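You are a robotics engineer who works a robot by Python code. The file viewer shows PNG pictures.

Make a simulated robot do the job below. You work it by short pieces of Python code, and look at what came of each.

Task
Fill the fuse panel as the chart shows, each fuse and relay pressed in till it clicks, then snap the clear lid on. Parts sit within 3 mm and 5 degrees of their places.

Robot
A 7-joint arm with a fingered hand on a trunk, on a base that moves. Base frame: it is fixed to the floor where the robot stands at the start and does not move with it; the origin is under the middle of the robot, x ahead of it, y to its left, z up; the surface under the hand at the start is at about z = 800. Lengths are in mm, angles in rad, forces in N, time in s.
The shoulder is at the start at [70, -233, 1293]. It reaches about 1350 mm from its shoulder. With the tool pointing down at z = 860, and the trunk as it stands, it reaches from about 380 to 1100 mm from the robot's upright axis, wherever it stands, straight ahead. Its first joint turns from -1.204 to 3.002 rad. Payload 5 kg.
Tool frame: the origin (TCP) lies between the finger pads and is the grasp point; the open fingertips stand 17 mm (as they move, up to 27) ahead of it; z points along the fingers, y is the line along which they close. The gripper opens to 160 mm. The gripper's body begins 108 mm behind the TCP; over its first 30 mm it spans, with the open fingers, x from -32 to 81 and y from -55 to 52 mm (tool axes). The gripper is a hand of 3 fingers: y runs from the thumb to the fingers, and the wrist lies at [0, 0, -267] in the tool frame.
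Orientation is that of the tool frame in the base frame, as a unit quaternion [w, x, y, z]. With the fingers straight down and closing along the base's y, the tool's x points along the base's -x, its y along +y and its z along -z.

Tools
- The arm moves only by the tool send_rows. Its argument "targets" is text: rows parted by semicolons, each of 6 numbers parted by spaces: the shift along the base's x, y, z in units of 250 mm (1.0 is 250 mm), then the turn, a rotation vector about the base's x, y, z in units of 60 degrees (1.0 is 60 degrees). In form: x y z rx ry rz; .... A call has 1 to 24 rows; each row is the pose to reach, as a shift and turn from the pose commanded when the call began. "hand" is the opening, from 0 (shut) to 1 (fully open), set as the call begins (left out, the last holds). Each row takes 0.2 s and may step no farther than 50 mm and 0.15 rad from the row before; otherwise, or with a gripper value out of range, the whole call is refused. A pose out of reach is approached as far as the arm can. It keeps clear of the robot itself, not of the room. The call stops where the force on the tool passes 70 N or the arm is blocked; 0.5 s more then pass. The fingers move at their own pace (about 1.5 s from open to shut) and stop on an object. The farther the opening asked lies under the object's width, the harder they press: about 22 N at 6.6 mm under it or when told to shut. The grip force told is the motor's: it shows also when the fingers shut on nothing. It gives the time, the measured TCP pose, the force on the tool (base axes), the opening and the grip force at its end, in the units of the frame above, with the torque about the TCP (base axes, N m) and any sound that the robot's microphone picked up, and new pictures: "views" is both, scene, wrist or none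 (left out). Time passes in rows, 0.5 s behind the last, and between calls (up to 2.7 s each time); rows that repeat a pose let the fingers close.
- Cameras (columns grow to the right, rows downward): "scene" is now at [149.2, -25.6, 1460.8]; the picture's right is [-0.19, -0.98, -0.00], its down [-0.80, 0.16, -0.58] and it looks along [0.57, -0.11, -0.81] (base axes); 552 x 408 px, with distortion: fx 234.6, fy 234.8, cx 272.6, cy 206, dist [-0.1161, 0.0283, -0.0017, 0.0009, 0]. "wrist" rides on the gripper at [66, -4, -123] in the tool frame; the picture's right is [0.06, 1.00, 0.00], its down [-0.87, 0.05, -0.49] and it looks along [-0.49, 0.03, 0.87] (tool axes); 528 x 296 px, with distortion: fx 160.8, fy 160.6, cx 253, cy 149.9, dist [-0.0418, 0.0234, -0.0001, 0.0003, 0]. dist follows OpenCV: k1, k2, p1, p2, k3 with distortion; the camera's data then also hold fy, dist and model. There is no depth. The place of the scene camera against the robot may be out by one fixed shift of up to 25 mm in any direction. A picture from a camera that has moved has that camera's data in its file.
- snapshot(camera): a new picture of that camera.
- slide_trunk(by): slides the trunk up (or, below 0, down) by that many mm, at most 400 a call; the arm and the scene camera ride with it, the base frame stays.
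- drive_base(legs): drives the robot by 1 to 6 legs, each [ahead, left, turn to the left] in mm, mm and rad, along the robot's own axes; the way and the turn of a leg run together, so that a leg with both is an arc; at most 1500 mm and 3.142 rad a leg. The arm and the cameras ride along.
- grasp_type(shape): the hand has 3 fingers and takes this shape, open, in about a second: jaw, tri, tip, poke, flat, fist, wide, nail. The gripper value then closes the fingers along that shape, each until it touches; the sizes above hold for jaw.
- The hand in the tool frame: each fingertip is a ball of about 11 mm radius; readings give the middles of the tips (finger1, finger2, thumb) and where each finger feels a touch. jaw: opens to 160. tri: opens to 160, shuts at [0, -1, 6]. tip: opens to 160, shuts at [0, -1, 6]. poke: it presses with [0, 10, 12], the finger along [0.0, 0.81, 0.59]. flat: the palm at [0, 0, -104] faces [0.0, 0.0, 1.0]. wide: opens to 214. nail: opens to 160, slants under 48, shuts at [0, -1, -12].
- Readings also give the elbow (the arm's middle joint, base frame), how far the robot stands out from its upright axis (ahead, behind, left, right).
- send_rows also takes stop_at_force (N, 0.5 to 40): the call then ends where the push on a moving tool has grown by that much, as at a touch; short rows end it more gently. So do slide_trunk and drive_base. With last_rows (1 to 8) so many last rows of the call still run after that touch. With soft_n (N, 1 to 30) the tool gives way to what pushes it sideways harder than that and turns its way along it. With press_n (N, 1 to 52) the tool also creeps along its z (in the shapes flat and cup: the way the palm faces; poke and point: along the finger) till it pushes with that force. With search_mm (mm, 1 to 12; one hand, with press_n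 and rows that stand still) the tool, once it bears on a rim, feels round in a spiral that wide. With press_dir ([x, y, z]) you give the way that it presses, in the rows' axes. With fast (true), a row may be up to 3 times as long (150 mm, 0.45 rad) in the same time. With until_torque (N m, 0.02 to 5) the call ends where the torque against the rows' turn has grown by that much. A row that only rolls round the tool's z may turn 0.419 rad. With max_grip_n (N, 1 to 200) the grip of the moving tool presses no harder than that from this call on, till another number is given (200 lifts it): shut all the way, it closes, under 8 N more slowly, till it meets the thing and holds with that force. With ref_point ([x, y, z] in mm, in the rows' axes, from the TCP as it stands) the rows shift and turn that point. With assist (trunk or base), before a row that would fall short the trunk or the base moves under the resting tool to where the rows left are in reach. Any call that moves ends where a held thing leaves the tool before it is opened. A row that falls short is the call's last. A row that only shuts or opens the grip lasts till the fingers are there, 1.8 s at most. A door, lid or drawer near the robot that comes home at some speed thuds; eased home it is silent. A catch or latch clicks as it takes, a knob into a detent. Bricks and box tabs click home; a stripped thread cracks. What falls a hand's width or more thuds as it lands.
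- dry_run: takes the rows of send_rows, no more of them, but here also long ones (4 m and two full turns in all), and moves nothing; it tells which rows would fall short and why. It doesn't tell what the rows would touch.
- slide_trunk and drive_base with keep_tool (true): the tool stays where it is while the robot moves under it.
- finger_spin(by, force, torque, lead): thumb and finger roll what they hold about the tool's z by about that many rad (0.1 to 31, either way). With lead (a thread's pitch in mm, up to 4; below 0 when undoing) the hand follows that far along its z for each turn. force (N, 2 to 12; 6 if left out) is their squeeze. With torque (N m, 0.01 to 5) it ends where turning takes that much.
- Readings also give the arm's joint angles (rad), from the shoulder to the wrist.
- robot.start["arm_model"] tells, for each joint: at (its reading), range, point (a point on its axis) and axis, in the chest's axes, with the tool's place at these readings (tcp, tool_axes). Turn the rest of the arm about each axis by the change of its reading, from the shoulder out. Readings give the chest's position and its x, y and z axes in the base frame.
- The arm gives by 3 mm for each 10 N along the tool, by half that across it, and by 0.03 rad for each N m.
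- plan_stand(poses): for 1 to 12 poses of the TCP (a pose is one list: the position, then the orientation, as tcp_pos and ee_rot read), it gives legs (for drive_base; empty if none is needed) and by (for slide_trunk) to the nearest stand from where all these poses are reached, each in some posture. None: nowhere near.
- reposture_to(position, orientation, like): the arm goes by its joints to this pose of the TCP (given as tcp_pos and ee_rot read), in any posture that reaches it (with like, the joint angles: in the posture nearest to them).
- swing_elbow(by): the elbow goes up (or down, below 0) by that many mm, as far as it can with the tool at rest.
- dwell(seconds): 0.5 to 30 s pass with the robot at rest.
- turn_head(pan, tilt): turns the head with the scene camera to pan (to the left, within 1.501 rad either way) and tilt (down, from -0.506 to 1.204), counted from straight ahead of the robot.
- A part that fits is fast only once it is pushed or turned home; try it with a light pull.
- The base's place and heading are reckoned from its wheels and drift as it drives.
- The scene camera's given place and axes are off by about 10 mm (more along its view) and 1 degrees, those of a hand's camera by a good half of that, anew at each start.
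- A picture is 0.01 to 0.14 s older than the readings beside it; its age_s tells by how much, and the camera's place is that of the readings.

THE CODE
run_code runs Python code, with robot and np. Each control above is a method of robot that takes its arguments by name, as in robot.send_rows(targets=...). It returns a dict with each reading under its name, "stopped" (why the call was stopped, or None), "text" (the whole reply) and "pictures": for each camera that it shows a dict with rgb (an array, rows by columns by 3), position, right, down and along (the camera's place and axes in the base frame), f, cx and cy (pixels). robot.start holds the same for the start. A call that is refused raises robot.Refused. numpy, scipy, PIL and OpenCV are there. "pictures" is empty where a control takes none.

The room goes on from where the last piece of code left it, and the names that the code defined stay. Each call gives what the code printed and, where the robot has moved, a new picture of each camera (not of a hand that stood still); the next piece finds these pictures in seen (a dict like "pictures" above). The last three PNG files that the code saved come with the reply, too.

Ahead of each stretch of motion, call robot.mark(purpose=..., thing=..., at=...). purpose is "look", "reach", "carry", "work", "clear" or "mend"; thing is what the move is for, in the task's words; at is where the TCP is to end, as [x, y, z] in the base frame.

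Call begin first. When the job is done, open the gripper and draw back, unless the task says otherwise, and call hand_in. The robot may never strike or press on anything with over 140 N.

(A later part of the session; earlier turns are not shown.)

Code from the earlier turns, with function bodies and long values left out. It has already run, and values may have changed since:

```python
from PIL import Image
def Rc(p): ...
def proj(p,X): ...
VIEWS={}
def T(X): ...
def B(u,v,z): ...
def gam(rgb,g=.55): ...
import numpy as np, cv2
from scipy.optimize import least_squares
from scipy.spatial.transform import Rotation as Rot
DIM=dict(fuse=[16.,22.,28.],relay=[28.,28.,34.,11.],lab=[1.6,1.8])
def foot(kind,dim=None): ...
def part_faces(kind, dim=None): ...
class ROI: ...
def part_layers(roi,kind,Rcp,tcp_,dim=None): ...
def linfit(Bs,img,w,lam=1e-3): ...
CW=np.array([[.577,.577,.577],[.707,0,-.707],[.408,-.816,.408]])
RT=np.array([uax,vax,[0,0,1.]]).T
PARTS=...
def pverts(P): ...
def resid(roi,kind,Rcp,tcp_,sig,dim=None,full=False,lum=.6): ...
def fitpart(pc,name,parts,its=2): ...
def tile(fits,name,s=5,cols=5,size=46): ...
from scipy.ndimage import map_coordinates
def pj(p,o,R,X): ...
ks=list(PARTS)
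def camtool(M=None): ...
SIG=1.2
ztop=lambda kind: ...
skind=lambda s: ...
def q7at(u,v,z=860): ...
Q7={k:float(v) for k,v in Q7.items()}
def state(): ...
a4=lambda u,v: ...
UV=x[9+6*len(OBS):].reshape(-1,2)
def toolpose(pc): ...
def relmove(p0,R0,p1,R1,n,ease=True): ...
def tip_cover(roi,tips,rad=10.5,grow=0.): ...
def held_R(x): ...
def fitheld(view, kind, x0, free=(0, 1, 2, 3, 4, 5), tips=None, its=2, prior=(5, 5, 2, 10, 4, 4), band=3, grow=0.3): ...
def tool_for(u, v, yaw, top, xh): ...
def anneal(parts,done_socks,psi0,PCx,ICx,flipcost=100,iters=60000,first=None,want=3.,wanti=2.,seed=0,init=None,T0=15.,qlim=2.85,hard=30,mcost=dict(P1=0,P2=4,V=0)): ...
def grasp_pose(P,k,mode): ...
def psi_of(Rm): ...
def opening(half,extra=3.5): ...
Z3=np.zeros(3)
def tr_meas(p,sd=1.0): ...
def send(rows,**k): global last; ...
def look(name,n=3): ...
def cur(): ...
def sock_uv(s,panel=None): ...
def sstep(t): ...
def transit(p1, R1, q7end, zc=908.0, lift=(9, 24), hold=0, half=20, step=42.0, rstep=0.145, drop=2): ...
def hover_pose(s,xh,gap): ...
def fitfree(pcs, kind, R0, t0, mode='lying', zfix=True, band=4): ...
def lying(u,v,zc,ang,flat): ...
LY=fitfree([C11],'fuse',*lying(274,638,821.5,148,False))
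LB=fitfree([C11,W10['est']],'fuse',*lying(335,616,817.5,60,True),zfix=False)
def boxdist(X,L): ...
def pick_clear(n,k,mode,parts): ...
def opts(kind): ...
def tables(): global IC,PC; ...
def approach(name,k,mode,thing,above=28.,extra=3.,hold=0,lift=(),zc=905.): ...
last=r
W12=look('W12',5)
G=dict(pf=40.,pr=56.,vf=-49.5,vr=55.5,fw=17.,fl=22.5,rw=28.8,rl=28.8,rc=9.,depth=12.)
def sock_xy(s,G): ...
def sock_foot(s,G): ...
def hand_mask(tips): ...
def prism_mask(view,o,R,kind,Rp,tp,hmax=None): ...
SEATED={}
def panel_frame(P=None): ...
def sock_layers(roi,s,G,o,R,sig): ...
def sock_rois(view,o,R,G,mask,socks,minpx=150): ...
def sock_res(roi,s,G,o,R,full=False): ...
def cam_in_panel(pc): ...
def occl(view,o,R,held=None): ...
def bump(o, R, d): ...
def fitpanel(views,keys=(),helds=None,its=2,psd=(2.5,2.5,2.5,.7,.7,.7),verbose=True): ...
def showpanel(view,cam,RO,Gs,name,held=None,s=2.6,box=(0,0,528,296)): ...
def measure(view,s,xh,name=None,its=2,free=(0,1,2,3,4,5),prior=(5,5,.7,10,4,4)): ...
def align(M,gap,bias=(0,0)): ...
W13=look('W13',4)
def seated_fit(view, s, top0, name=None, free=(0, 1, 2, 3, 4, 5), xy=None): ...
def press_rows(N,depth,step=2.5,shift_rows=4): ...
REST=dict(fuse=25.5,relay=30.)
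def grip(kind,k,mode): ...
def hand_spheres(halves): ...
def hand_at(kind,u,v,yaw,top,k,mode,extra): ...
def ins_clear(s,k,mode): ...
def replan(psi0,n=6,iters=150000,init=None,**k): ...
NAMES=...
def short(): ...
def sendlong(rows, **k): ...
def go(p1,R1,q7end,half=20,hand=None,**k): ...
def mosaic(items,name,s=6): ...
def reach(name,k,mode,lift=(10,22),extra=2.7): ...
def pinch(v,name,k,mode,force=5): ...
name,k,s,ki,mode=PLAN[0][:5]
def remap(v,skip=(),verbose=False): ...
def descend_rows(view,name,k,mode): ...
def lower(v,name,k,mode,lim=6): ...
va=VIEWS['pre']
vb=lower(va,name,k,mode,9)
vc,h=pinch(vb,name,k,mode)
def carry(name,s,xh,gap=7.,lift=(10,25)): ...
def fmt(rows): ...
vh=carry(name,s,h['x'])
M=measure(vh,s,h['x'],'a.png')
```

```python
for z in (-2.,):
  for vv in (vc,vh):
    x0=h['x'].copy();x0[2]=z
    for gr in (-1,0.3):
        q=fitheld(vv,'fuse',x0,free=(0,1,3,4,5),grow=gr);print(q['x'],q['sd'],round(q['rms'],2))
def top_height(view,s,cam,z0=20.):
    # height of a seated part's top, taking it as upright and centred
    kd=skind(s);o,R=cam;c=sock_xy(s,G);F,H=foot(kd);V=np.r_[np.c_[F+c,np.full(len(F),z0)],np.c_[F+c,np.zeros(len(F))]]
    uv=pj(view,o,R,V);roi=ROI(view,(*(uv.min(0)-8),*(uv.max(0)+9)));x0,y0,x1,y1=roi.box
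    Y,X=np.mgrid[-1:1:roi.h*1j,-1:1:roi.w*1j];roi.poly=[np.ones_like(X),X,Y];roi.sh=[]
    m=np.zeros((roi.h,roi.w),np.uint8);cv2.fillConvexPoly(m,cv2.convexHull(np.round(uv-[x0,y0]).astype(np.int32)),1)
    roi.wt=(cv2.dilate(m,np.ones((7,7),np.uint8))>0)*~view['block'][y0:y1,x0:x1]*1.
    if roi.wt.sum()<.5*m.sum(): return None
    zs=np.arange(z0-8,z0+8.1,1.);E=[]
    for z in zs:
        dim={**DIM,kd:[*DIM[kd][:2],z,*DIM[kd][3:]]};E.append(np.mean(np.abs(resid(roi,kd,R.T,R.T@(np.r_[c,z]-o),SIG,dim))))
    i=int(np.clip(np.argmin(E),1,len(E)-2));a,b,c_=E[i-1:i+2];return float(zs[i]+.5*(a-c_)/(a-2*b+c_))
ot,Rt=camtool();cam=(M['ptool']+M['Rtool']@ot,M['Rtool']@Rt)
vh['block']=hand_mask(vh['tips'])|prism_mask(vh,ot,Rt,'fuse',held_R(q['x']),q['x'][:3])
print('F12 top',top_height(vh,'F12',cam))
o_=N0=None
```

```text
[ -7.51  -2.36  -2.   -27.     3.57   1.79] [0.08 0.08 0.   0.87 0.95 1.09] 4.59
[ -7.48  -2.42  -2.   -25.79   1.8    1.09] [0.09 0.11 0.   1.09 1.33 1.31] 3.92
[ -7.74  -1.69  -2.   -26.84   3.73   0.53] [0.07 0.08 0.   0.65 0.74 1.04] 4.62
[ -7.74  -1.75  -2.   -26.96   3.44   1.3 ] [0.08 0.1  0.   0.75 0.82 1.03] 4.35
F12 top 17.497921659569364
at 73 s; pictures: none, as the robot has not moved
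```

```python
def measure(view,s,xh,name=None,its=2,free=(0,1,3,4,5),prior=(5,5,.7,10,2.5,2.5)):
    kd=skind(s);hh=fitheld(view,kd,xh,grow=-.5,free=free,prior=prior)
    cams,_,RO=fitpanel([view['est']],helds=[(kd,hh['x'])],its=its,verbose=False)
    o,R=cams[0];ot,Rt=camtool();Rtool=R@Rt.T;ptool=o-Rtool@ot
    Rp=Rtool@held_R(hh['x']);top=ptool+Rtool@hh['x'][:3];H=foot(kd)[1];bot=top-Rp[:,2]*H;c=np.r_[sock_xy(s,G),0]
    pw,Rw=toolpose(view['est']);Rpan=Rw@Rtool.T;Ppan=pw-Rpan@ptool
    print('held',hh['x'],'rms',round(hh['rms'],1),'| foot',bot-c,'top',top-c,'turn',np.degrees(Rot.from_matrix(Rp).as_rotvec()),'| sockets',len(RO[0]),'panel',T(Ppan),np.degrees(Rot.from_matrix(RT.T@Rpan).as_rotvec()))
    if name: showpanel(view,cams[0],RO[0],G,name,(kd,hh['x']),6,(170,70,330,200))
    view['block']=hand_mask(view['tips'])|prism_mask(view,ot,Rt,kd,held_R(hh['x']),hh['x'][:3])
    return dict(xh=hh['x'],Rtool=Rtool,ptool=ptool,Rpan=Rpan,Ppan=Ppan,bot=bot-c,top=top-c,Rp=Rp,s=s,hh=hh,cam=cams[0])
SEATED['F12']=17.5
xh=h['x'].copy();xh[2]=-2.
M=measure(vh,s,xh)
def square(M,gap=2.8,gain=.85):
    d,w=align(M,gap);d[:2]*=gain
    if np.linalg.norm(w)<.008: w=Z3
    print('  move',RT.T@d,np.degrees(w))
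    r=send([(np.r_[d[:2]*.7,d[2]*.3],w*.7),(np.r_[d[:2],d[2]*.7],w),(d,w)] if np.linalg.norm(d)>2.5 else [(np.r_[d[:2],d[2]*.5],w),(d,w)]);short()
    v=look('near',4);return v,measure(v,M['s'],M['xh'],its=1,name='a.png')
vn,M=square(M)
```

```text
held [ -7.75  -1.71  -2.   -26.98   3.74   0.95] rms 4.5 | foot [0.33 2.24 5.88] top [-0.15  2.49 33.38] turn [-0.51 -1.   -0.01] | sockets 12 panel [ 45.63 372.93 849.49] [0.07 0.11 0.82]
  move [ 0.12 -2.09 -2.96] [1.12 0.13 0.01]
t 74.1 stop  uvz [ 37.5  371.84 878.31] psi -62.8 F [-0.8  0.8 -0.5] w 13.1 gf 5.1 q7 2.524 elbow u 452 heard None touch [None, [-11.2, 9.8, 6.0], [-4.4, -11.8, 5.1]]
held [ -7.73  -1.66  -2.   -26.51   3.81   0.66] rms 4.3 | foot [-0.43  1.46  2.8 ] top [-0.58  1.41 30.3 ] turn [ 0.11 -0.31 -0.07] | sockets 12 panel [ 45.84 372.42 850.02] [0.11 0.04 0.83]
at 74 s; pictures: scene, wrist, a.png
```

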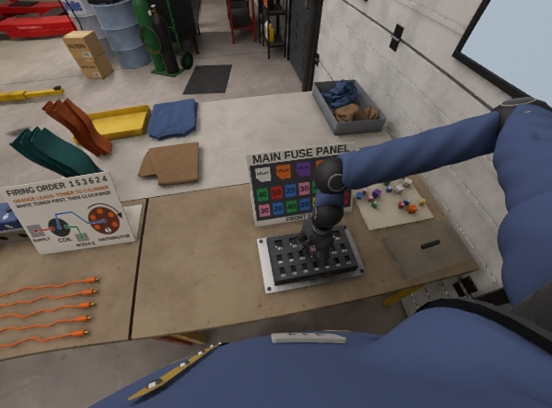

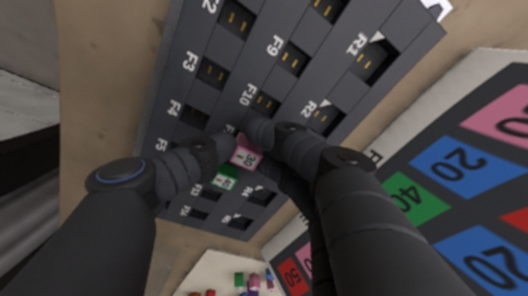

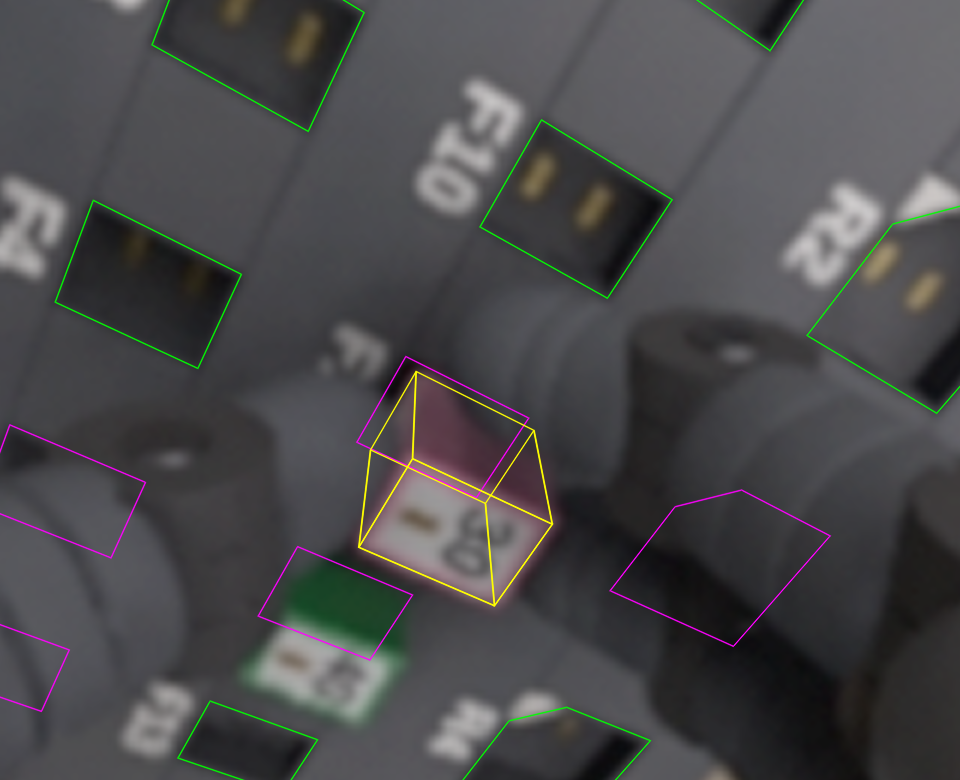

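```python
def insert(M,gain=.85,lift=0.):
    kd=skind(M['s']);e=-(M['bot'][:2]*.7+M['top'][:2]*.3)*gain;dl=M['Rpan']@np.r_[e,0];dz=M['top'][2]-REST[kd]+2.5
    rows=[(dl+[0,0,lift],Z3),(dl+[0,0,lift-.5],Z3)];n=max(2,int(np.ceil(dz/2.)))
    if lift: rows=[(np.array([0,0,lift]),Z3)]+rows
    rows+=[(dl+[0,0,-dz*(i+1)/n],Z3) for i in range(n)]
    r=send(rows,stop_at_force=2.5);short()
    v=look('in',3);return v,measure(v,M['s'],M['xh'],its=1,name='a.png',free=(0,1,3,4,5),prior=(5,5,.7,10,.7,.7))
vi,M=insert(M)
```

```text
t 75.7 stop stopped in row 5: the force on the tool changed by uvz [ 36.49 371.7  877.3 ] psi -62.7 F [ 0.9 -0.7  2. ] w 13.1 gf 4.7 q7 2.522 elbow u 449 heard None touch [None, [-11.8, 8.8, 5.3], [-4.6, -10.9, 5.2]]
held [ -9.12  -2.03  -2.   -23.94   4.11   1.32] rms 4.6 | foot [0.03 0.35 0.86] top [ 0.09  0.56 28.36] turn [-0.45  0.13  2.54] | sockets 12 panel [ 46.08 372.63 850.26] [0.07 0.03 0.86]
at 76 s; pictures: scene, wrist, a.png
```

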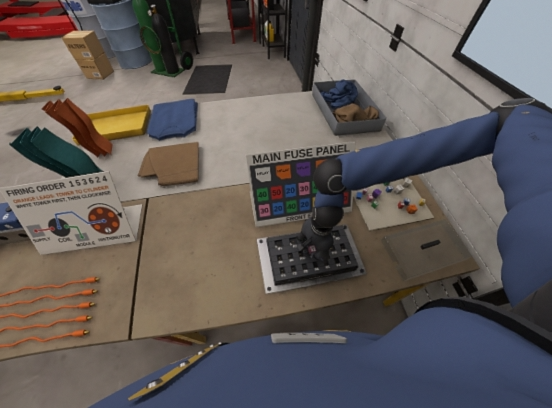

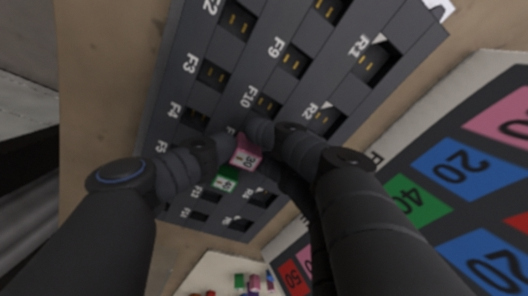

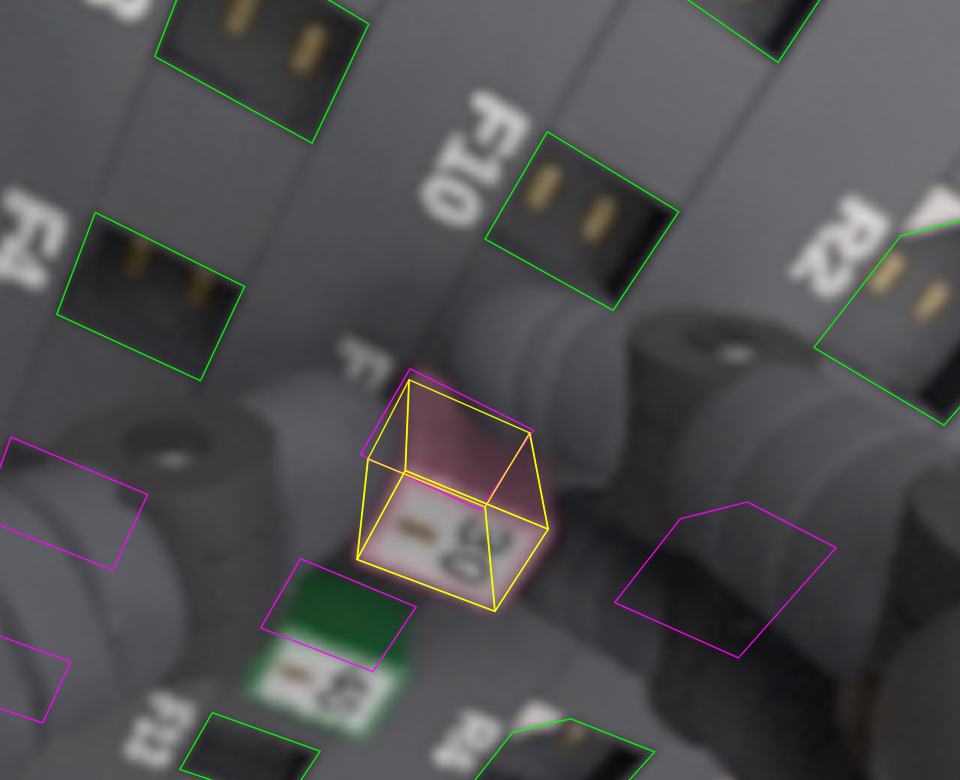

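```python
Image.fromarray(np.hstack([cv2.resize(gam(q['rgb'],.55)[120:180,220:275],None,fx=12,fy=12,interpolation=cv2.INTER_CUBIC) for q in (vn,vi)])).save('a.png')
for vv in (vn,vi):
    for fr in ((0,1,3,4,5),(0,1,2,3,4,5)):
        q=fitheld(vv,'fuse',M['xh'],free=fr,grow=-.5,prior=(5,5,5,10,8,8));print(q['x'],q['sd'],round(q['rms'],2))
print(last['fingertips'],last['ft_torque'])
```

```text
[ -7.72  -1.66  -2.   -26.45   3.77   0.47] [0.07 0.08 0.   0.68 0.79 1.02] 4.27
[ -5.06  -1.53  -6.25 -26.6    3.33  -0.02] [0.77 0.09 1.2  0.66 0.7  1.01] 4.06
[ -9.15  -1.99  -2.   -24.37   4.54   2.48] [0.07 0.09 0.   0.73 0.91 1.16] 4.59
[ -6.65  -1.83  -5.87 -24.91   4.76   3.6 ] [0.78 0.1  1.2  0.73 0.84 1.07] 4.6
[[15.0, 6.8, 5.5], [-15.0, 16.5, 6.0], [-0.6, -20.0, 3.5]] [-0.01, 0.0, -0.02]
at 76 s; pictures: a.png
```

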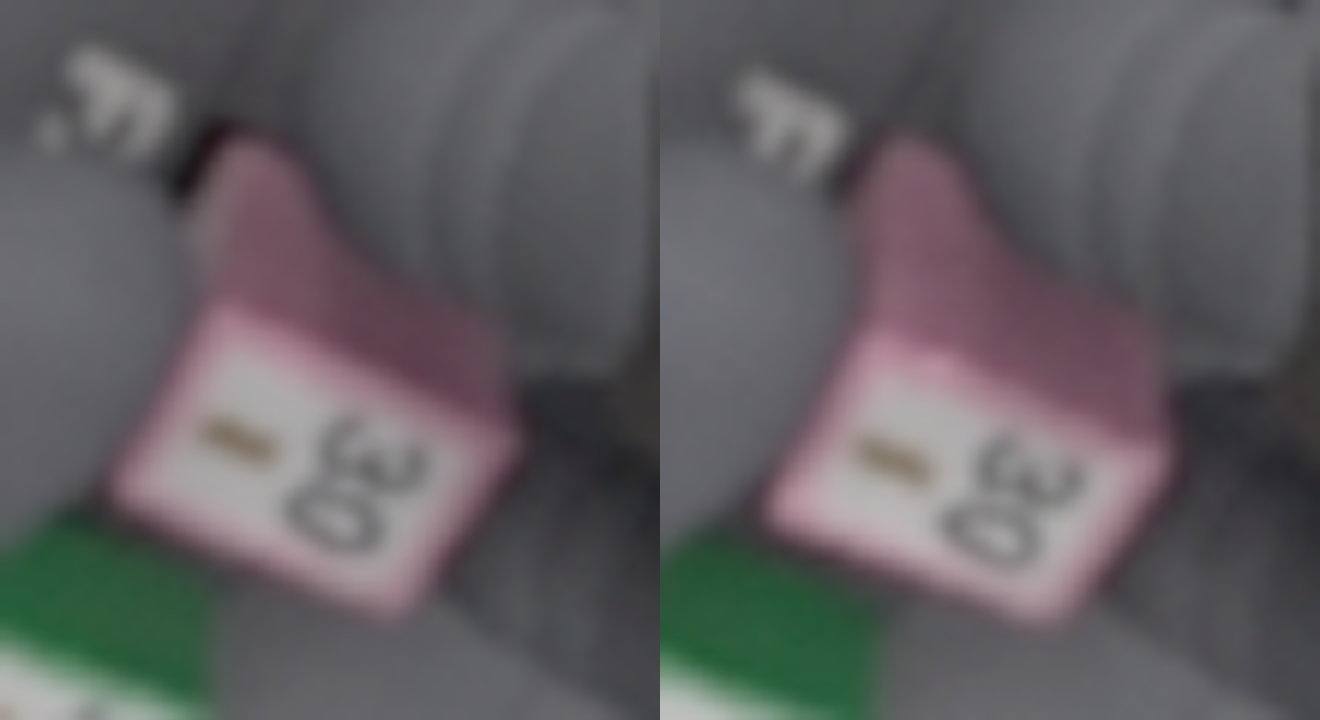

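```python
GAM=2.2
def tolin(a): return 255*(np.clip(a,0,255)/255)**GAM
def lumw(img):
    L=cv2.GaussianBlur(img.mean(2),(0,0),1.5);L=np.maximum(L,55.);return 1/(GAM*(L/255)**(GAM-1))
def linfit_g(Bs,img,w,lam=1e-3):
    C,r=linfit(Bs,tolin(img),w*lumw(img),lam);return C,r
def resid(roi,kind,Rcp,tcp_,sig,dim=None,full=False,lum=.6):
    L,D,sil=part_layers(roi,kind,Rcp,tcp_,dim)
    s=roi.down(sil,sig);Ld=[roi.down(l,sig) for l in L if l is not None];Dd=[roi.down(d,sig) for d in D]
    Bs=Ld+Dd+[(1-s)*b for b in roi.poly+roi.sh]+[(s-Ld[0])*b for b in roi.poly[1:3]]+[Ld[0]*b for b in roi.poly[1:3]]
    if not hasattr(roi,'lw'): roi.lw=lumw(roi.img);roi.lin=tolin(roi.img)
    w=roi.wt*roi.lw
    C,r=linfit(Bs,roi.lin,w)
    if full: return 255*(np.clip(np.stack(Bs,-1)@C,0,255)/255)**(1/GAM)
    return ((r@CW.T)*[lum,1,1]).ravel()
def joint_dims(items,x0,keys=('w','l','h','lx','ly','sig')):
    # items: view, pose in the tool frame with its depth held
    o,R=camtool();RO=[fitheld(v,'fuse',x,free=(0,1,3),its=1,grow=-.3) for v,x in items];nd=len(x0)
    def f(x,only=None):
        dim={**DIM,'fuse':x[:3],'lab':x[3:5]};out=[]
        for i,q in enumerate(RO):
            if only is not None and i!=only: out.append(None);continue
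            y=q['x'].copy();y[[0,1,3]]+=x[nd+3*i:nd+3*i+3]*[1,1,4];out.append(resid(q['roi'],'fuse',R.T@held_R(y),R.T@(y[:3]-o),x[5],dim))
        return out
    def jac(x):
        f0=f(x);J=[]
        for j,e in enumerate(np.eye(len(x))):
            f1=f(x+.05*e,None if j<nd else (j-nd)//3);J.append(np.concatenate([np.zeros_like(a) if b is None else (b-a)/.05 for a,b in zip(f0,f1)]))
        return np.array(J).T
    s=least_squares(lambda x:np.concatenate(f(x)),np.r_[x0,np.zeros(3*len(RO))],jac,loss='soft_l1',f_scale=4,max_nfev=10);return s.x[:nd],round(np.sqrt(np.mean(s.fun**2)),3)
lg=VIEWS['low_g1'];lp=vb
X0=np.array([15.4,21,27.5,1.2,1.2,1.15])
for GAM in (1.0,1.6,2.2):
    print(GAM,'g1 on mat',*joint_dims([(lg,np.array([8,-.4,-2.,-245.4,.2,.2]))],X0),'g1 on panel',*joint_dims([(W12,np.array([8.3,-.2,-2.,-242.6,2.3,-1.1])),(W13,np.array([8.3,-.2,-2.,-242.6,2.3,-1.1]))],X0))
    print(GAM,'p3 on mat',*joint_dims([(lp,np.array([-8,-.2,-.8,-23,0,0]))],X0),'p3 on panel',*joint_dims([(vn,np.array([-8.5,-1.7,-.8,-26.5,3.7,1.6])),(vh,np.array([-8.5,-1.7,-.8,-26.5,3.7,1.6]))],X0))
```

```text
1.0 g1 on mat [15.93 21.15 27.74  1.17  1.    1.24] 5.027 g1 on panel [15.86 22.09 25.91  1.41  1.69  1.22] 5.131
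1.0 p3 on mat [16.21 22.47 26.89  1.35  1.98  1.11] 3.759 p3 on panel [14.87 20.56 31.06  0.13  0.11  1.51] 4.123
1.6 g1 on mat [16.01 21.12 26.34  1.37  1.15  1.22] 5.04 g1 on panel [15.46 22.69 23.66  1.48  2.3   1.13] 5.039
1.6 p3 on mat [16.32 22.4  26.93  1.57  2.09  1.08] 3.879 p3 on panel [14.41 20.27 30.69  0.2   0.17  1.47] 4.189
2.2 g1 on mat [16.29 21.24 25.8   1.67  1.38  1.17] 5.157 g1 on panel [15.22 22.66 22.75  1.51  2.48  1.07] 5.186
2.2 p3 on mat [16.36 22.22 27.3   1.74  2.13  1.03] 4.118 p3 on panel [14.26 20.12 30.01  0.31  0.29  1.38] 4.433
at 76 s; pictures: none, as the robot has not moved
```

```python
GAM=1.0
MAP0={k:[*v] for k,v in zip(ks,[[None,*q] for q in UV])}   # places from the joint fit of the first views
def depth_by_map(view,parts=None,verbose=True,skip=()):
    # height error of the camera over the parts' tops, from their spacing in this picture
    parts=PARTS if parts is None else parts
    pc=view['est'];m=cv2.dilate(hand_mask(view['tips']).astype(np.uint8),np.ones((3,3),np.uint8))>0;px={}
    for n in parts:
        if n in skip or n not in MAP0: continue
        X=pverts(parts[n])
        if ((X-pc['position'])@pc['along']).min()<40: continue
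        uv=proj(pc,X);nt=len(X)//2
        if uv[:nt].min()<5 or uv[:nt,0].max()>521 or uv[:nt,1].max()>289 or m[uv[:nt,1].astype(int),uv[:nt,0].astype(int)].sum()>1 or abs(uv.mean(0)[0]-253)>215: continue
        F=fitpart(pc,n,parts)
        if F and F['rms']<7 and F['n']>250: px[n]=F['px']
    if len(px)<2: return None
    X=np.array([B(*MAP0[n][1:3],ztop(parts[n][0])) for n in px]);U=np.array(list(px.values()));o=np.array(pc['position']);R=Rc(pc)
    def f(d): return np.r_[((pj(pc,o+d[:3],Rot.from_rotvec(d[3:]*.001).as_matrix()@R,X)-U)/.35).ravel(),d[:3]/[8,8,2.5],d[3:]/[2.5,2.5,4]]
    s=least_squares(f,np.zeros(6),loss='soft_l1');sd=np.sqrt(np.diag(np.linalg.inv(s.jac.T@s.jac)))
    zt=toolpose(pc)[0][2]+s.x[2]
    if verbose: print('  by the map:',list(px),'camera off',RT.T@s.x[:3],'sd z',round(sd[2],2),'worst px',round(np.abs(s.fun[:2*len(px)]).max()*.35,2),'tool over fuse tops',round(zt-ztop('fuse'),2))
    return zt,sd[2]
print(ks,MAP0['p3'])
Pg=dict(PARTS);Pg['p3']=['fuse',399.75,677.65,-166.6]
depth_by_map(va,Pg);depth_by_map(vb,Pg)
Pg2={k:[v[0],v[1]+.5,v[2]-1,v[3]] for k,v in Pg.items()};Pg2['g1']=['fuse',418.2,487.8,-99.4]
depth_by_map(VIEWS['pre_g1'],Pg2);depth_by_map(lg,Pg2)
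```

```text
['y1', 'g1', 'g2', 'p1', 'b1', 'p2', 'p3', 'b2', 'V', 'b3', 'g3', 'r2', 'W1', 'W2', 'O2', 'r1', 'b4', 'O1', 'y2'] [None, np.float64(401.4698848990716), np.float64(673.155603483614)]
  by the map: ['p2', 'b2', 'b3', 'g3', 'W1', 'b4', 'O1', 'p3'] camera off [ 1.82 -4.54 -1.15] sd z 0.39 worst px 0.71 tool over fuse tops 23.99
  by the map: ['p2', 'b2', 'b3', 'g3', 'W1', 'r1', 'p3'] camera off [ 1.76 -3.65 -1.2 ] sd z 0.34 worst px 1.37 tool over fuse tops -1.89
  by the map: ['g2', 'p1', 'b3', 'g3', 'r2', 'W1', 'r1', 'b4', 'g1'] camera off [ 0.29 -2.26 -0.95] sd z 0.4 worst px 0.89 tool over fuse tops 25.24
  by the map: ['g2', 'p1', 'b3', 'g1'] camera off [-0.2  -2.13 -0.27] sd z 0.46 worst px 0.28 tool over fuse tops -2.35
at 76 s; pictures: none, as the robot has not moved
```

```python
robot.mark(purpose='mend',thing=NAMES['p'],at=(cur()[0]-[0,0,3]).tolist())
r=send([(np.array([0,0,2.]),Z3)]);short()
xh=M['xh'].copy();xh[2]=-2.5
vn2=look('near',5);M=measure(vn2,s,xh,its=1,name='a.png',prior=(5,5,.7,10,4,4))
Image.fromarray(np.hstack([cv2.resize(gam(q['rgb'],.55)[120:180,220:275],None,fx=9,fy=9,interpolation=cv2.INTER_CUBIC) for q in (vn,vi,vn2)])).save('b.png')
```

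```text
t 76.3 stop  uvz [ 36.91 371.26 878.95] psi -62.7 F [-1.   0.5 -0.9] w 13.1 gf 5.0 q7 2.527 elbow u 451 heard None touch [None, [-12.9, 8.8, 5.6], [-3.8, -10.7, 4.5]]
held [ -8.43  -1.9   -2.5  -23.9    4.9    0.94] rms 4.0 | foot [-0.57 -0.45  3.18] top [-0.8   0.02 30.68] turn [-1.   -0.45  2.6 ] | sockets 12 panel [ 45.94 373.15 850.52] [0.09 0.02 0.82]
at 76 s; pictures: scene, wrist, a.png, b.png
```

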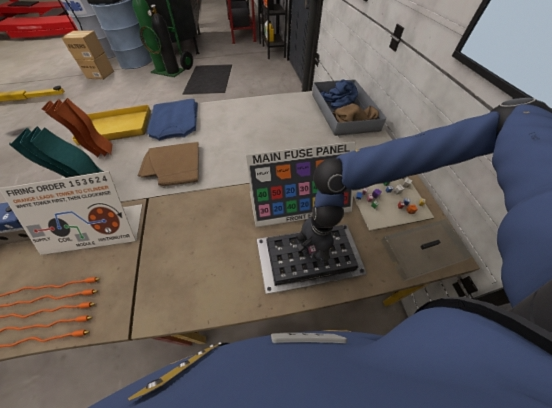

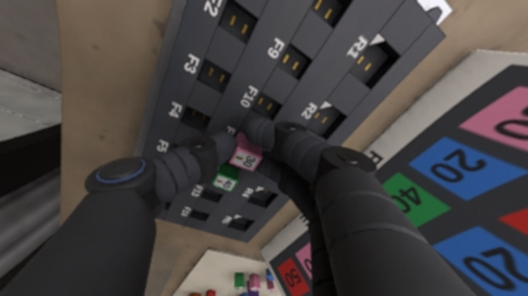

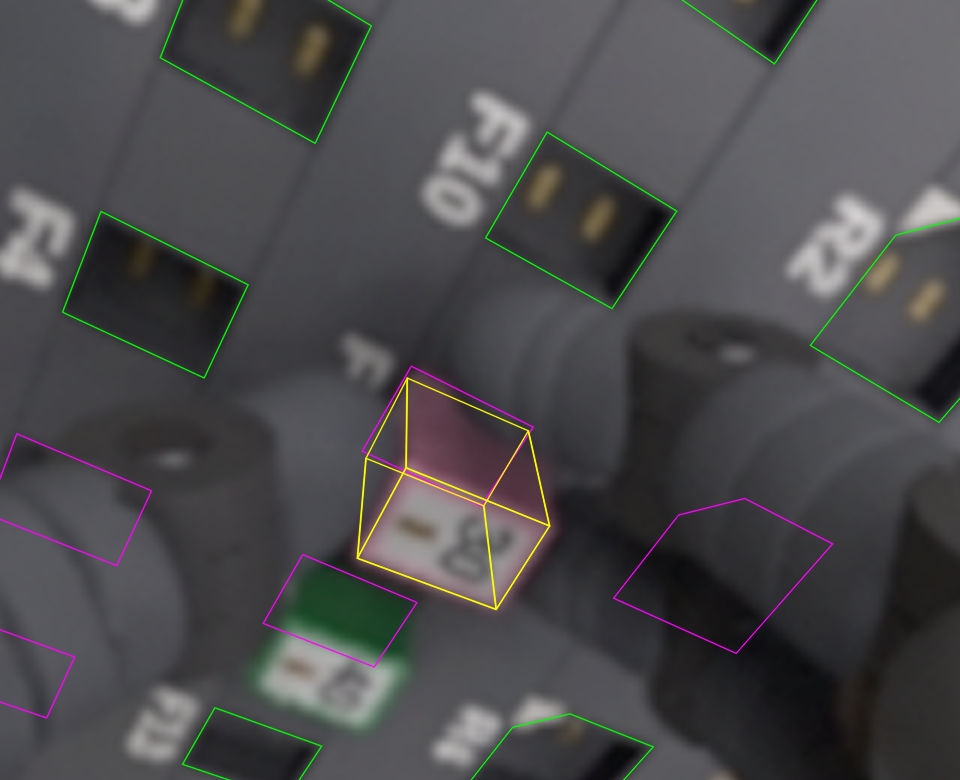

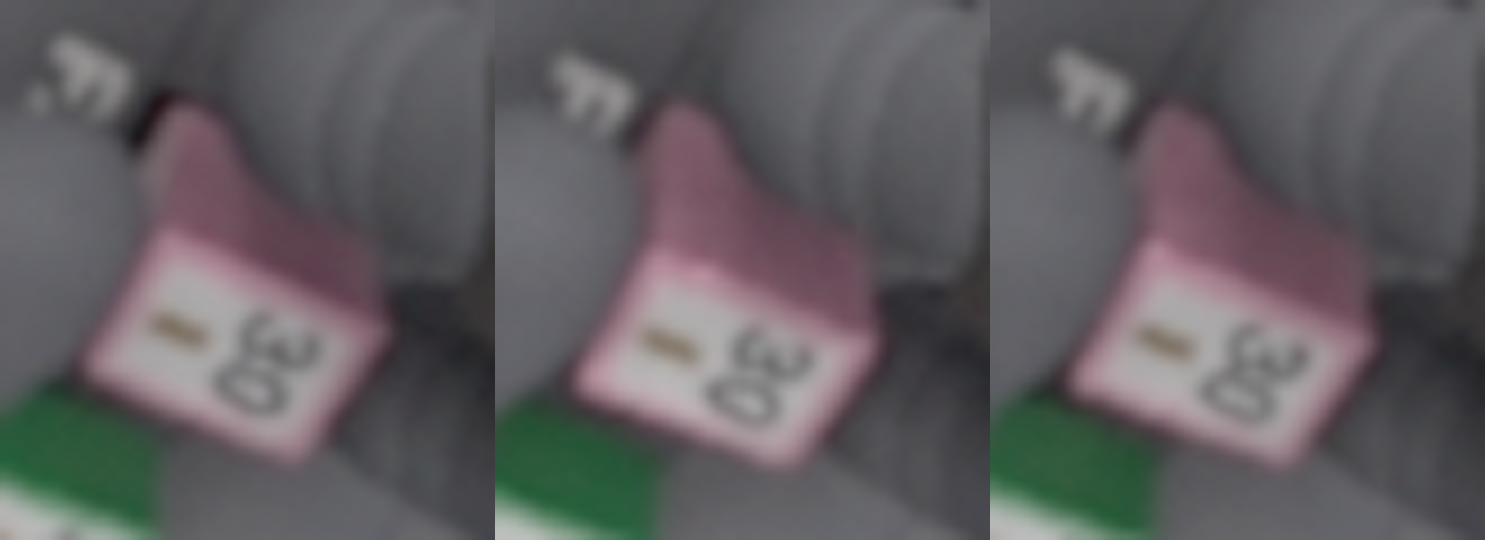

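```python
def label_track(v0,x0,v1,x1,kind='fuse',free=(0,1,2,3)):
    # carry the pose x0 (seen in v0) over to v1 by the top's own pattern
    o,R=camtool();w,l=DIM[kind][0]/2-1.6,DIM[kind][1]/2-1.6
    X,Y=np.meshgrid(np.arange(-w,w+.01,.5),np.arange(-l,l+.01,.5));Q=np.c_[X.ravel(),Y.ravel(),0*X.ravel()]
    samp=lambda v,x:map_coordinates(v['f32'].mean(2),pj(v,o,R,Q@held_R(x).T+x[:3]).T[::-1],order=3)
    t=samp(v0,x0);a,b=Q[:,0]/w,Q[:,1]/l;A=np.c_[t,t*a,t*b,t*a*a,t*b*b,np.ones_like(t)];x1=np.array(x1,float);free=list(free)
    def f(d):
        y=x1.copy();y[free]+=d;s_=samp(v1,y);return s_-A@np.linalg.lstsq(A,s_,rcond=None)[0]
    s_=least_squares(f,np.zeros(len(free)),diff_step=None,jac=lambda d:np.stack([(f(d+.05*e)-f(d))/.05 for e in np.eye(len(free))],1));y=x1.copy();y[free]+=s_.x
    return y,round(float(np.sqrt(np.mean(s_.fun**2))),2)
xa=np.array([-7.45,-1.65,-2.5,-26.5,3.8,.6])
for nm,vv in (('shut',vc),('hover',vh),('in',vi),('lifted',vn2)): print(nm,*label_track(vn,xa,vv,xa))
print('low',*label_track(vn,xa,vb,np.array([-7.5,-.2,-2.5,-23.5,0,0])))
```

```text
shut [ -7.49  -2.39  -2.05 -27.5    3.8    0.6 ] 4.03
hover [ -7.3   -1.64  -2.7  -26.55   3.8    0.6 ] 1.46
in [ -8.64  -1.82  -2.79 -24.56   3.8    0.6 ] 4.55
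lifted [ -8.64  -1.83  -2.43 -25.27   3.8    0.6 ] 4.01
low [ -8.86  -0.34  -0.08 -24.03   0.     0.  ] 4.73
at 76 s; pictures: none, as the robot has not moved
```

```python
def chroma_view(v,xh,col=(1,-1,0),box=(226,122,270,178),s=14,cam=None,sk=None,kind='fuse'):
    c=v['f32']@np.array(col,float);c=c[box[1]:box[3],box[0]:box[2]];c=cv2.resize(c.astype(np.float32),None,fx=s,fy=s,interpolation=cv2.INTER_CUBIC)
    im=cv2.applyColorMap(np.clip(c/c.max()*255,0,255).astype(np.uint8),cv2.COLORMAP_TURBO)[...,::-1].copy();o,R=camtool()
    P=lambda uv:[np.round(((uv-box[:2]+.5)*s-.5)*16).astype(np.int32)]
    for f in part_faces(kind)[0]: cv2.polylines(im,P(pj(v,o,R,f@held_R(xh).T+xh[:3])),True,(255,255,255),1,cv2.LINE_AA,4)
    if cam is not None:
        F=sock_foot(sk,G);cv2.polylines(im,P(pj(v,*cam,np.c_[F+sock_xy(sk,G),np.zeros(len(F))])),True,(255,0,255),1,cv2.LINE_AA,4)
    return im
Image.fromarray(np.hstack([chroma_view(vn,xa),chroma_view(vn2,M['xh'],cam=M['cam'],sk=s)])).save('a.png')
xg=np.array([8.82,-.24,-3.05,-242.6,2.2,-1.1])
Image.fromarray(np.hstack([chroma_view(W13,xg,(-.5,1,-.5),(226,108,270,164)),chroma_view(vb,np.array([-7.5,-.2,-2.5,-23.5,0,0]))])).save('b.png')
```

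```text
at 76 s; pictures: a.png, b.png
```

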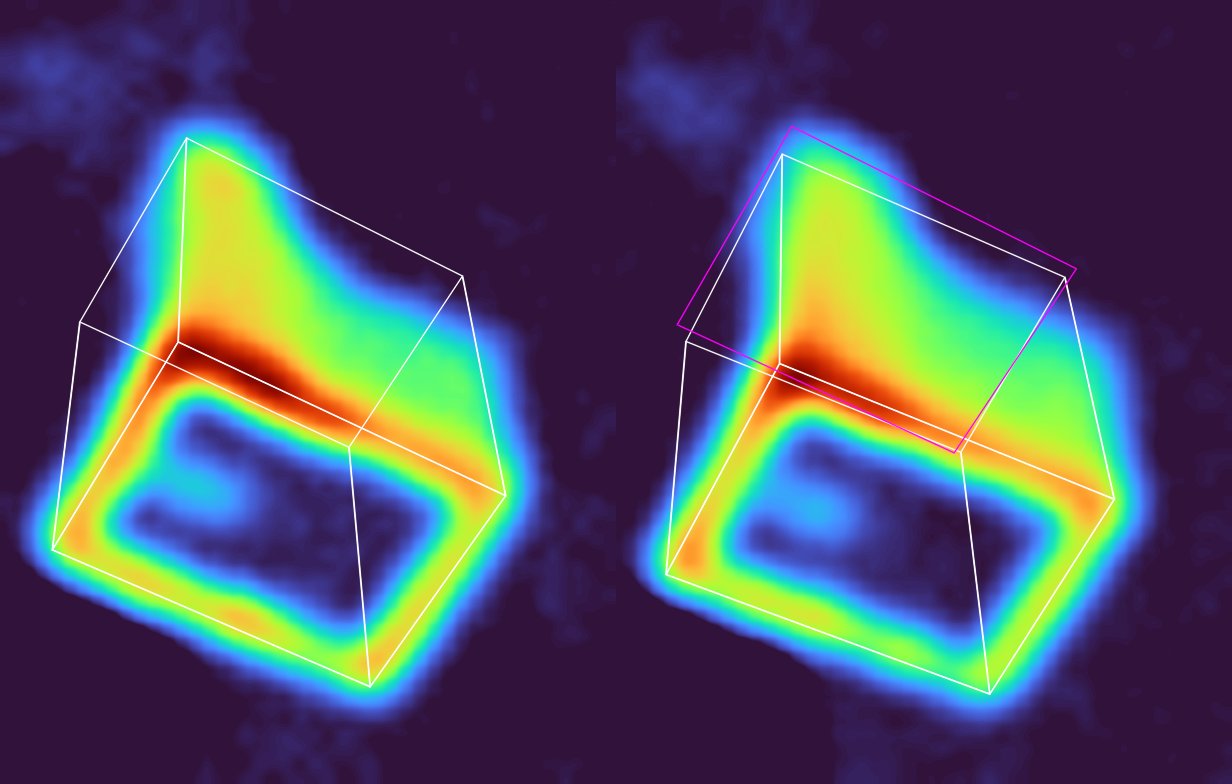

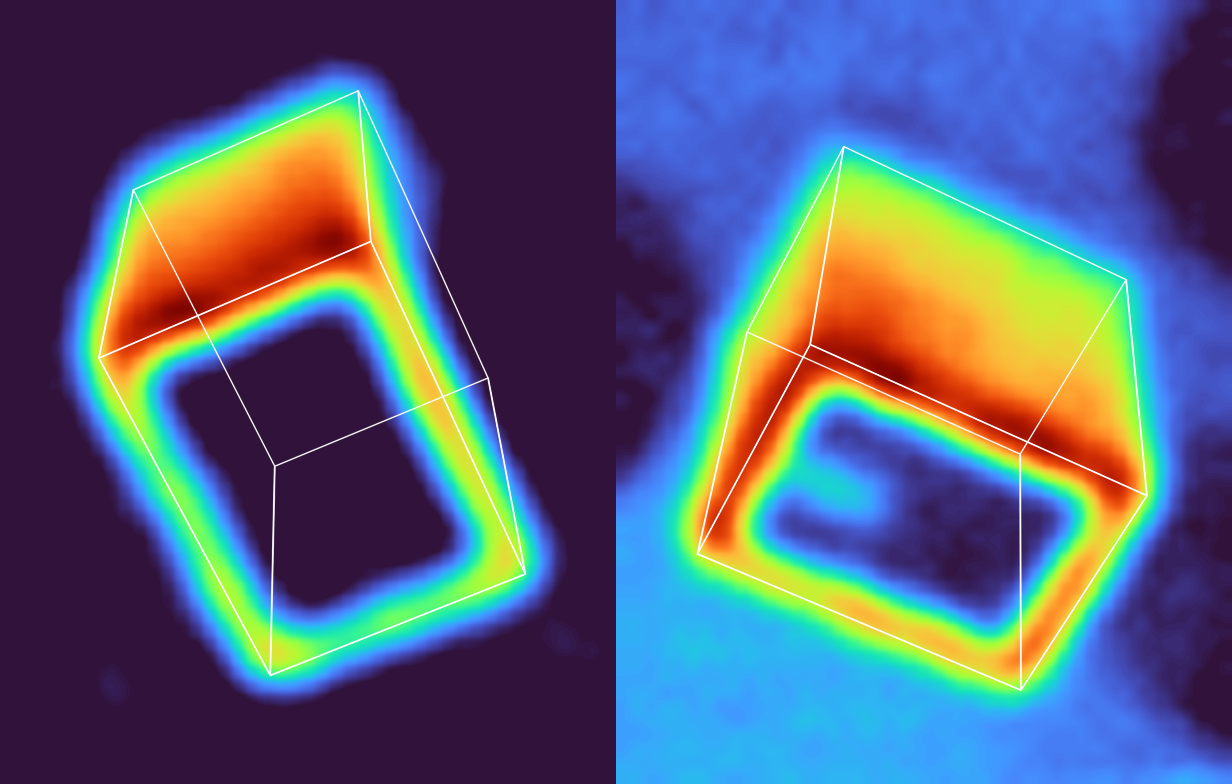

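```python
def nudge(M,e,dz,dyaw=0.):
    w=np.array([0,0,np.radians(dyaw)]);arm=M['Rpan']@(M['Rtool']@M['xh'][:3])
    d=M['Rpan']@np.r_[e,dz]-np.cross(w,arm)
    r=send([(np.r_[d[:2],d[2]*.6],w),(d,w)]);short()
    v=look('near',4);return v,measure(v,M['s'],M['xh'],its=1,name='a.png',prior=(5,5,.7,10,1.5,1.5))
vn3,M=nudge(M,[.55,0.],-.9,-2.)
```

```text
t 76.9 stop  uvz [ 37.55 371.28 877.77] psi -64.1 F [0.1 0.1 0.4] w 13.1 gf 5.0 q7 2.552 elbow u 451 heard None touch [None, [-12.3, 8.8, 5.6], [-4.3, -10.4, 5.2]]
held [ -8.46  -1.92  -2.5  -23.94   4.93   1.1 ] rms 4.0 | foot [ 0.28 -0.76  2.77] top [ 0.13 -0.21 30.26] turn [-1.16 -0.31  1.02] | sockets 12 panel [ 46.1  373.08 850.14] [0.06 0.07 0.92]
at 77 s; pictures: scene, wrist, a.png
```

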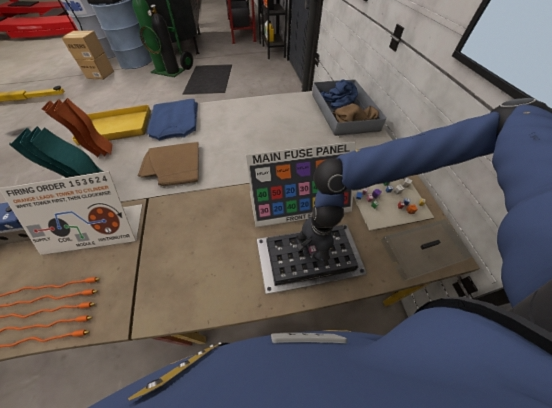

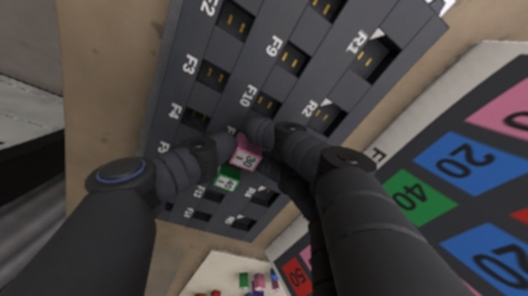

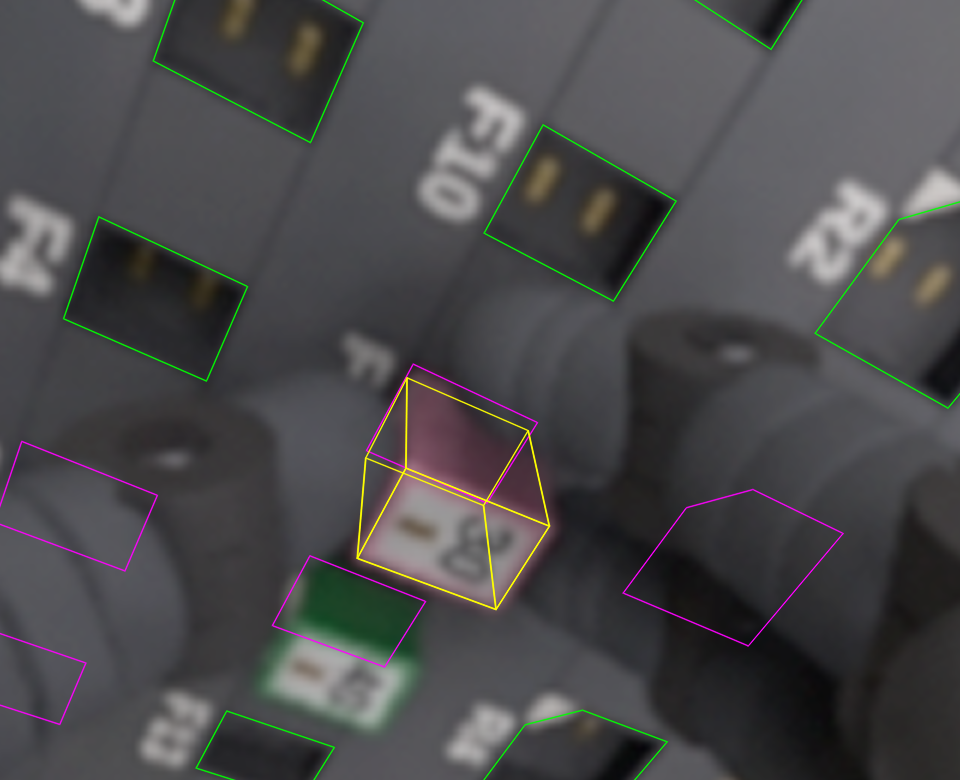

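```python
RIM=dict(fuse=29.4,relay=33.9)
def insert(M,gain=.9,bias=.2,rad=.6,F=2.5):
    kd=skind(M['s']);away=-(M['Rtool'][:2,0]);e=-(M['bot'][:2]*.75+M['top'][:2]*.25)*gain+away*bias
    z0=M['top'][2];rows=[(np.r_[e,min(0,RIM[kd]+.6-z0)],Z3)];n=8
    for i in range(n):
        a=np.pi/4+i*np.pi/2;rows.append((np.r_[e+rad*np.array([np.cos(a),np.sin(a)]),min(z0,RIM[kd]+.3)-z0-2.1*(i+1)/n],Z3))
    for z in np.linspace(RIM[kd]-3,REST[kd]-2.5,3): rows.append((np.r_[e,z-z0],Z3))
    print('  shift',e)
    r=send([(M['Rpan']@d,w) for d,w in rows],stop_at_force=F);short()
    v=look('in',3);return v,measure(v,M['s'],M['xh'],its=1,name='a.png',free=(0,1,3,4,5),prior=(5,5,.7,10,.7,.7))
vi,M=insert(M,bias=0)
```

```text
shift [-0.22  0.56]
t 78.8 stop stopped in row 7: the force on the tool changed by uvz [ 36.18 372.14 875.1 ] psi -64.1 F [-0.6 -0.9  1.5] w 13.1 gf 5.1 q7 2.546 elbow u 451 heard None touch [None, [-12.8, 9.4, 6.0], [-3.6, -11.1, 6.1]]
held [ -8.81  -1.99  -2.5  -24.45   4.61   2.12] rms 4.1 | foot [-0.23  0.2   1.22] top [ 0.11  0.82 28.71] turn [-1.27  0.71  0.56] | sockets 12 panel [ 45.9  372.89 850.08] [0.16 0.03 0.86]
at 79 s; pictures: scene, wrist, a.png
```

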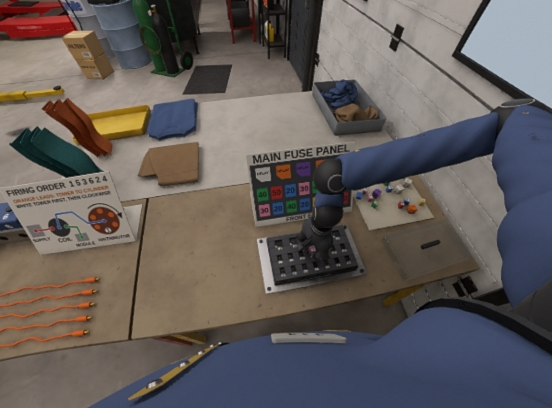

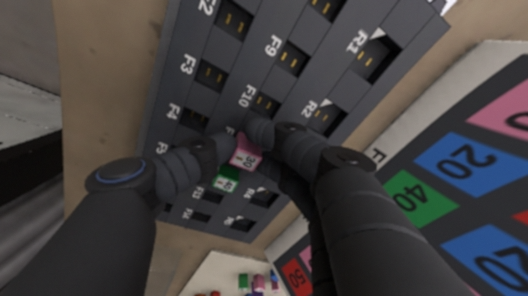

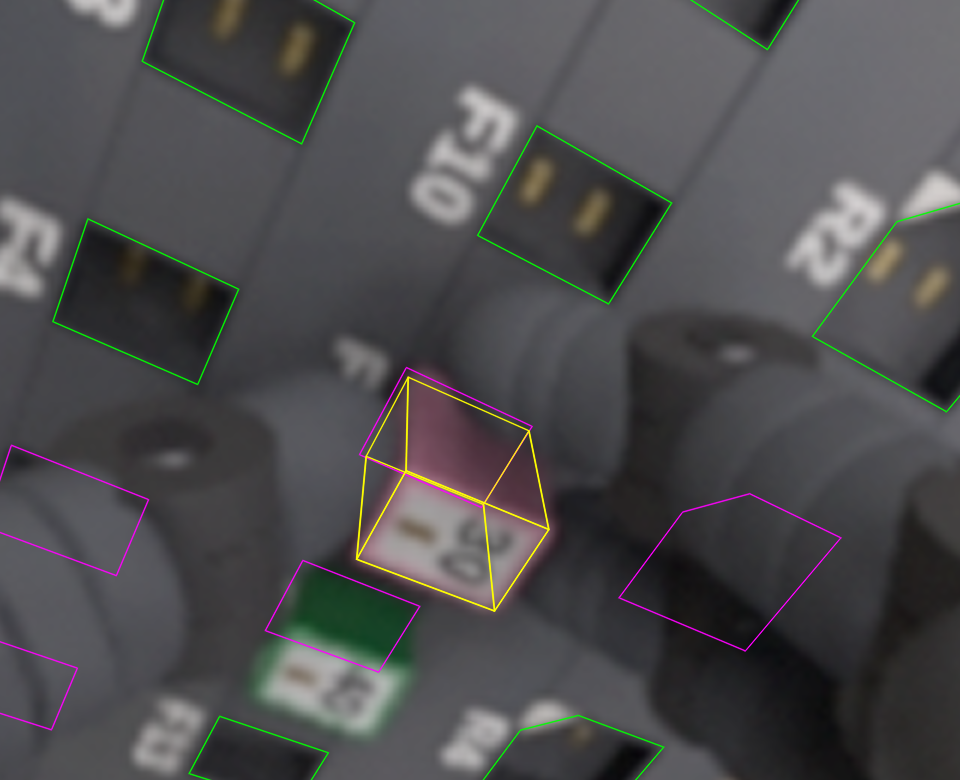

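```python
e=np.array([1.3,-.3])
rows=[(np.array([0,0,1.2]),Z3),(np.r_[e,1.2],Z3)]+[(np.r_[e,z],Z3) for z in (0,-1.2,-2.6,-4.2,-5.8)]
r=send([(M['Rpan']@d,w) for d,w in rows],stop_at_force=3);short()
vi=look('in',3);M=measure(vi,s,M['xh'],its=1,name='a.png',prior=(5,5,.7,10,.7,.7))
Image.fromarray(chroma_view(vi,M['xh'],cam=M['cam'],sk=s)).save('b.png')
```

```text
t 80.8 stop stopped in row 7: the force on the tool changed by uvz [ 36.31 372.17 873.6 ] psi -64.1 F [ 0.6 -0.5  0.6] w 13.0 gf 5.6 q7 2.538 elbow u 452 heard None touch [None, [-12.3, 9.2, 4.8], [-4.4, -11.3, 4.9]]
held [ -8.66  -1.57  -2.5  -24.06   7.43   2.1 ] rms 4.0 | foot [ 1.51 -0.58 -1.87] top [ 1.28  1.28 25.56] turn [-3.88 -0.45  0.91] | sockets 12 panel [ 45.36 372.45 850.31] [ 0.13 -0.06  0.91]
at 81 s; pictures: scene, wrist, a.png, b.png
```

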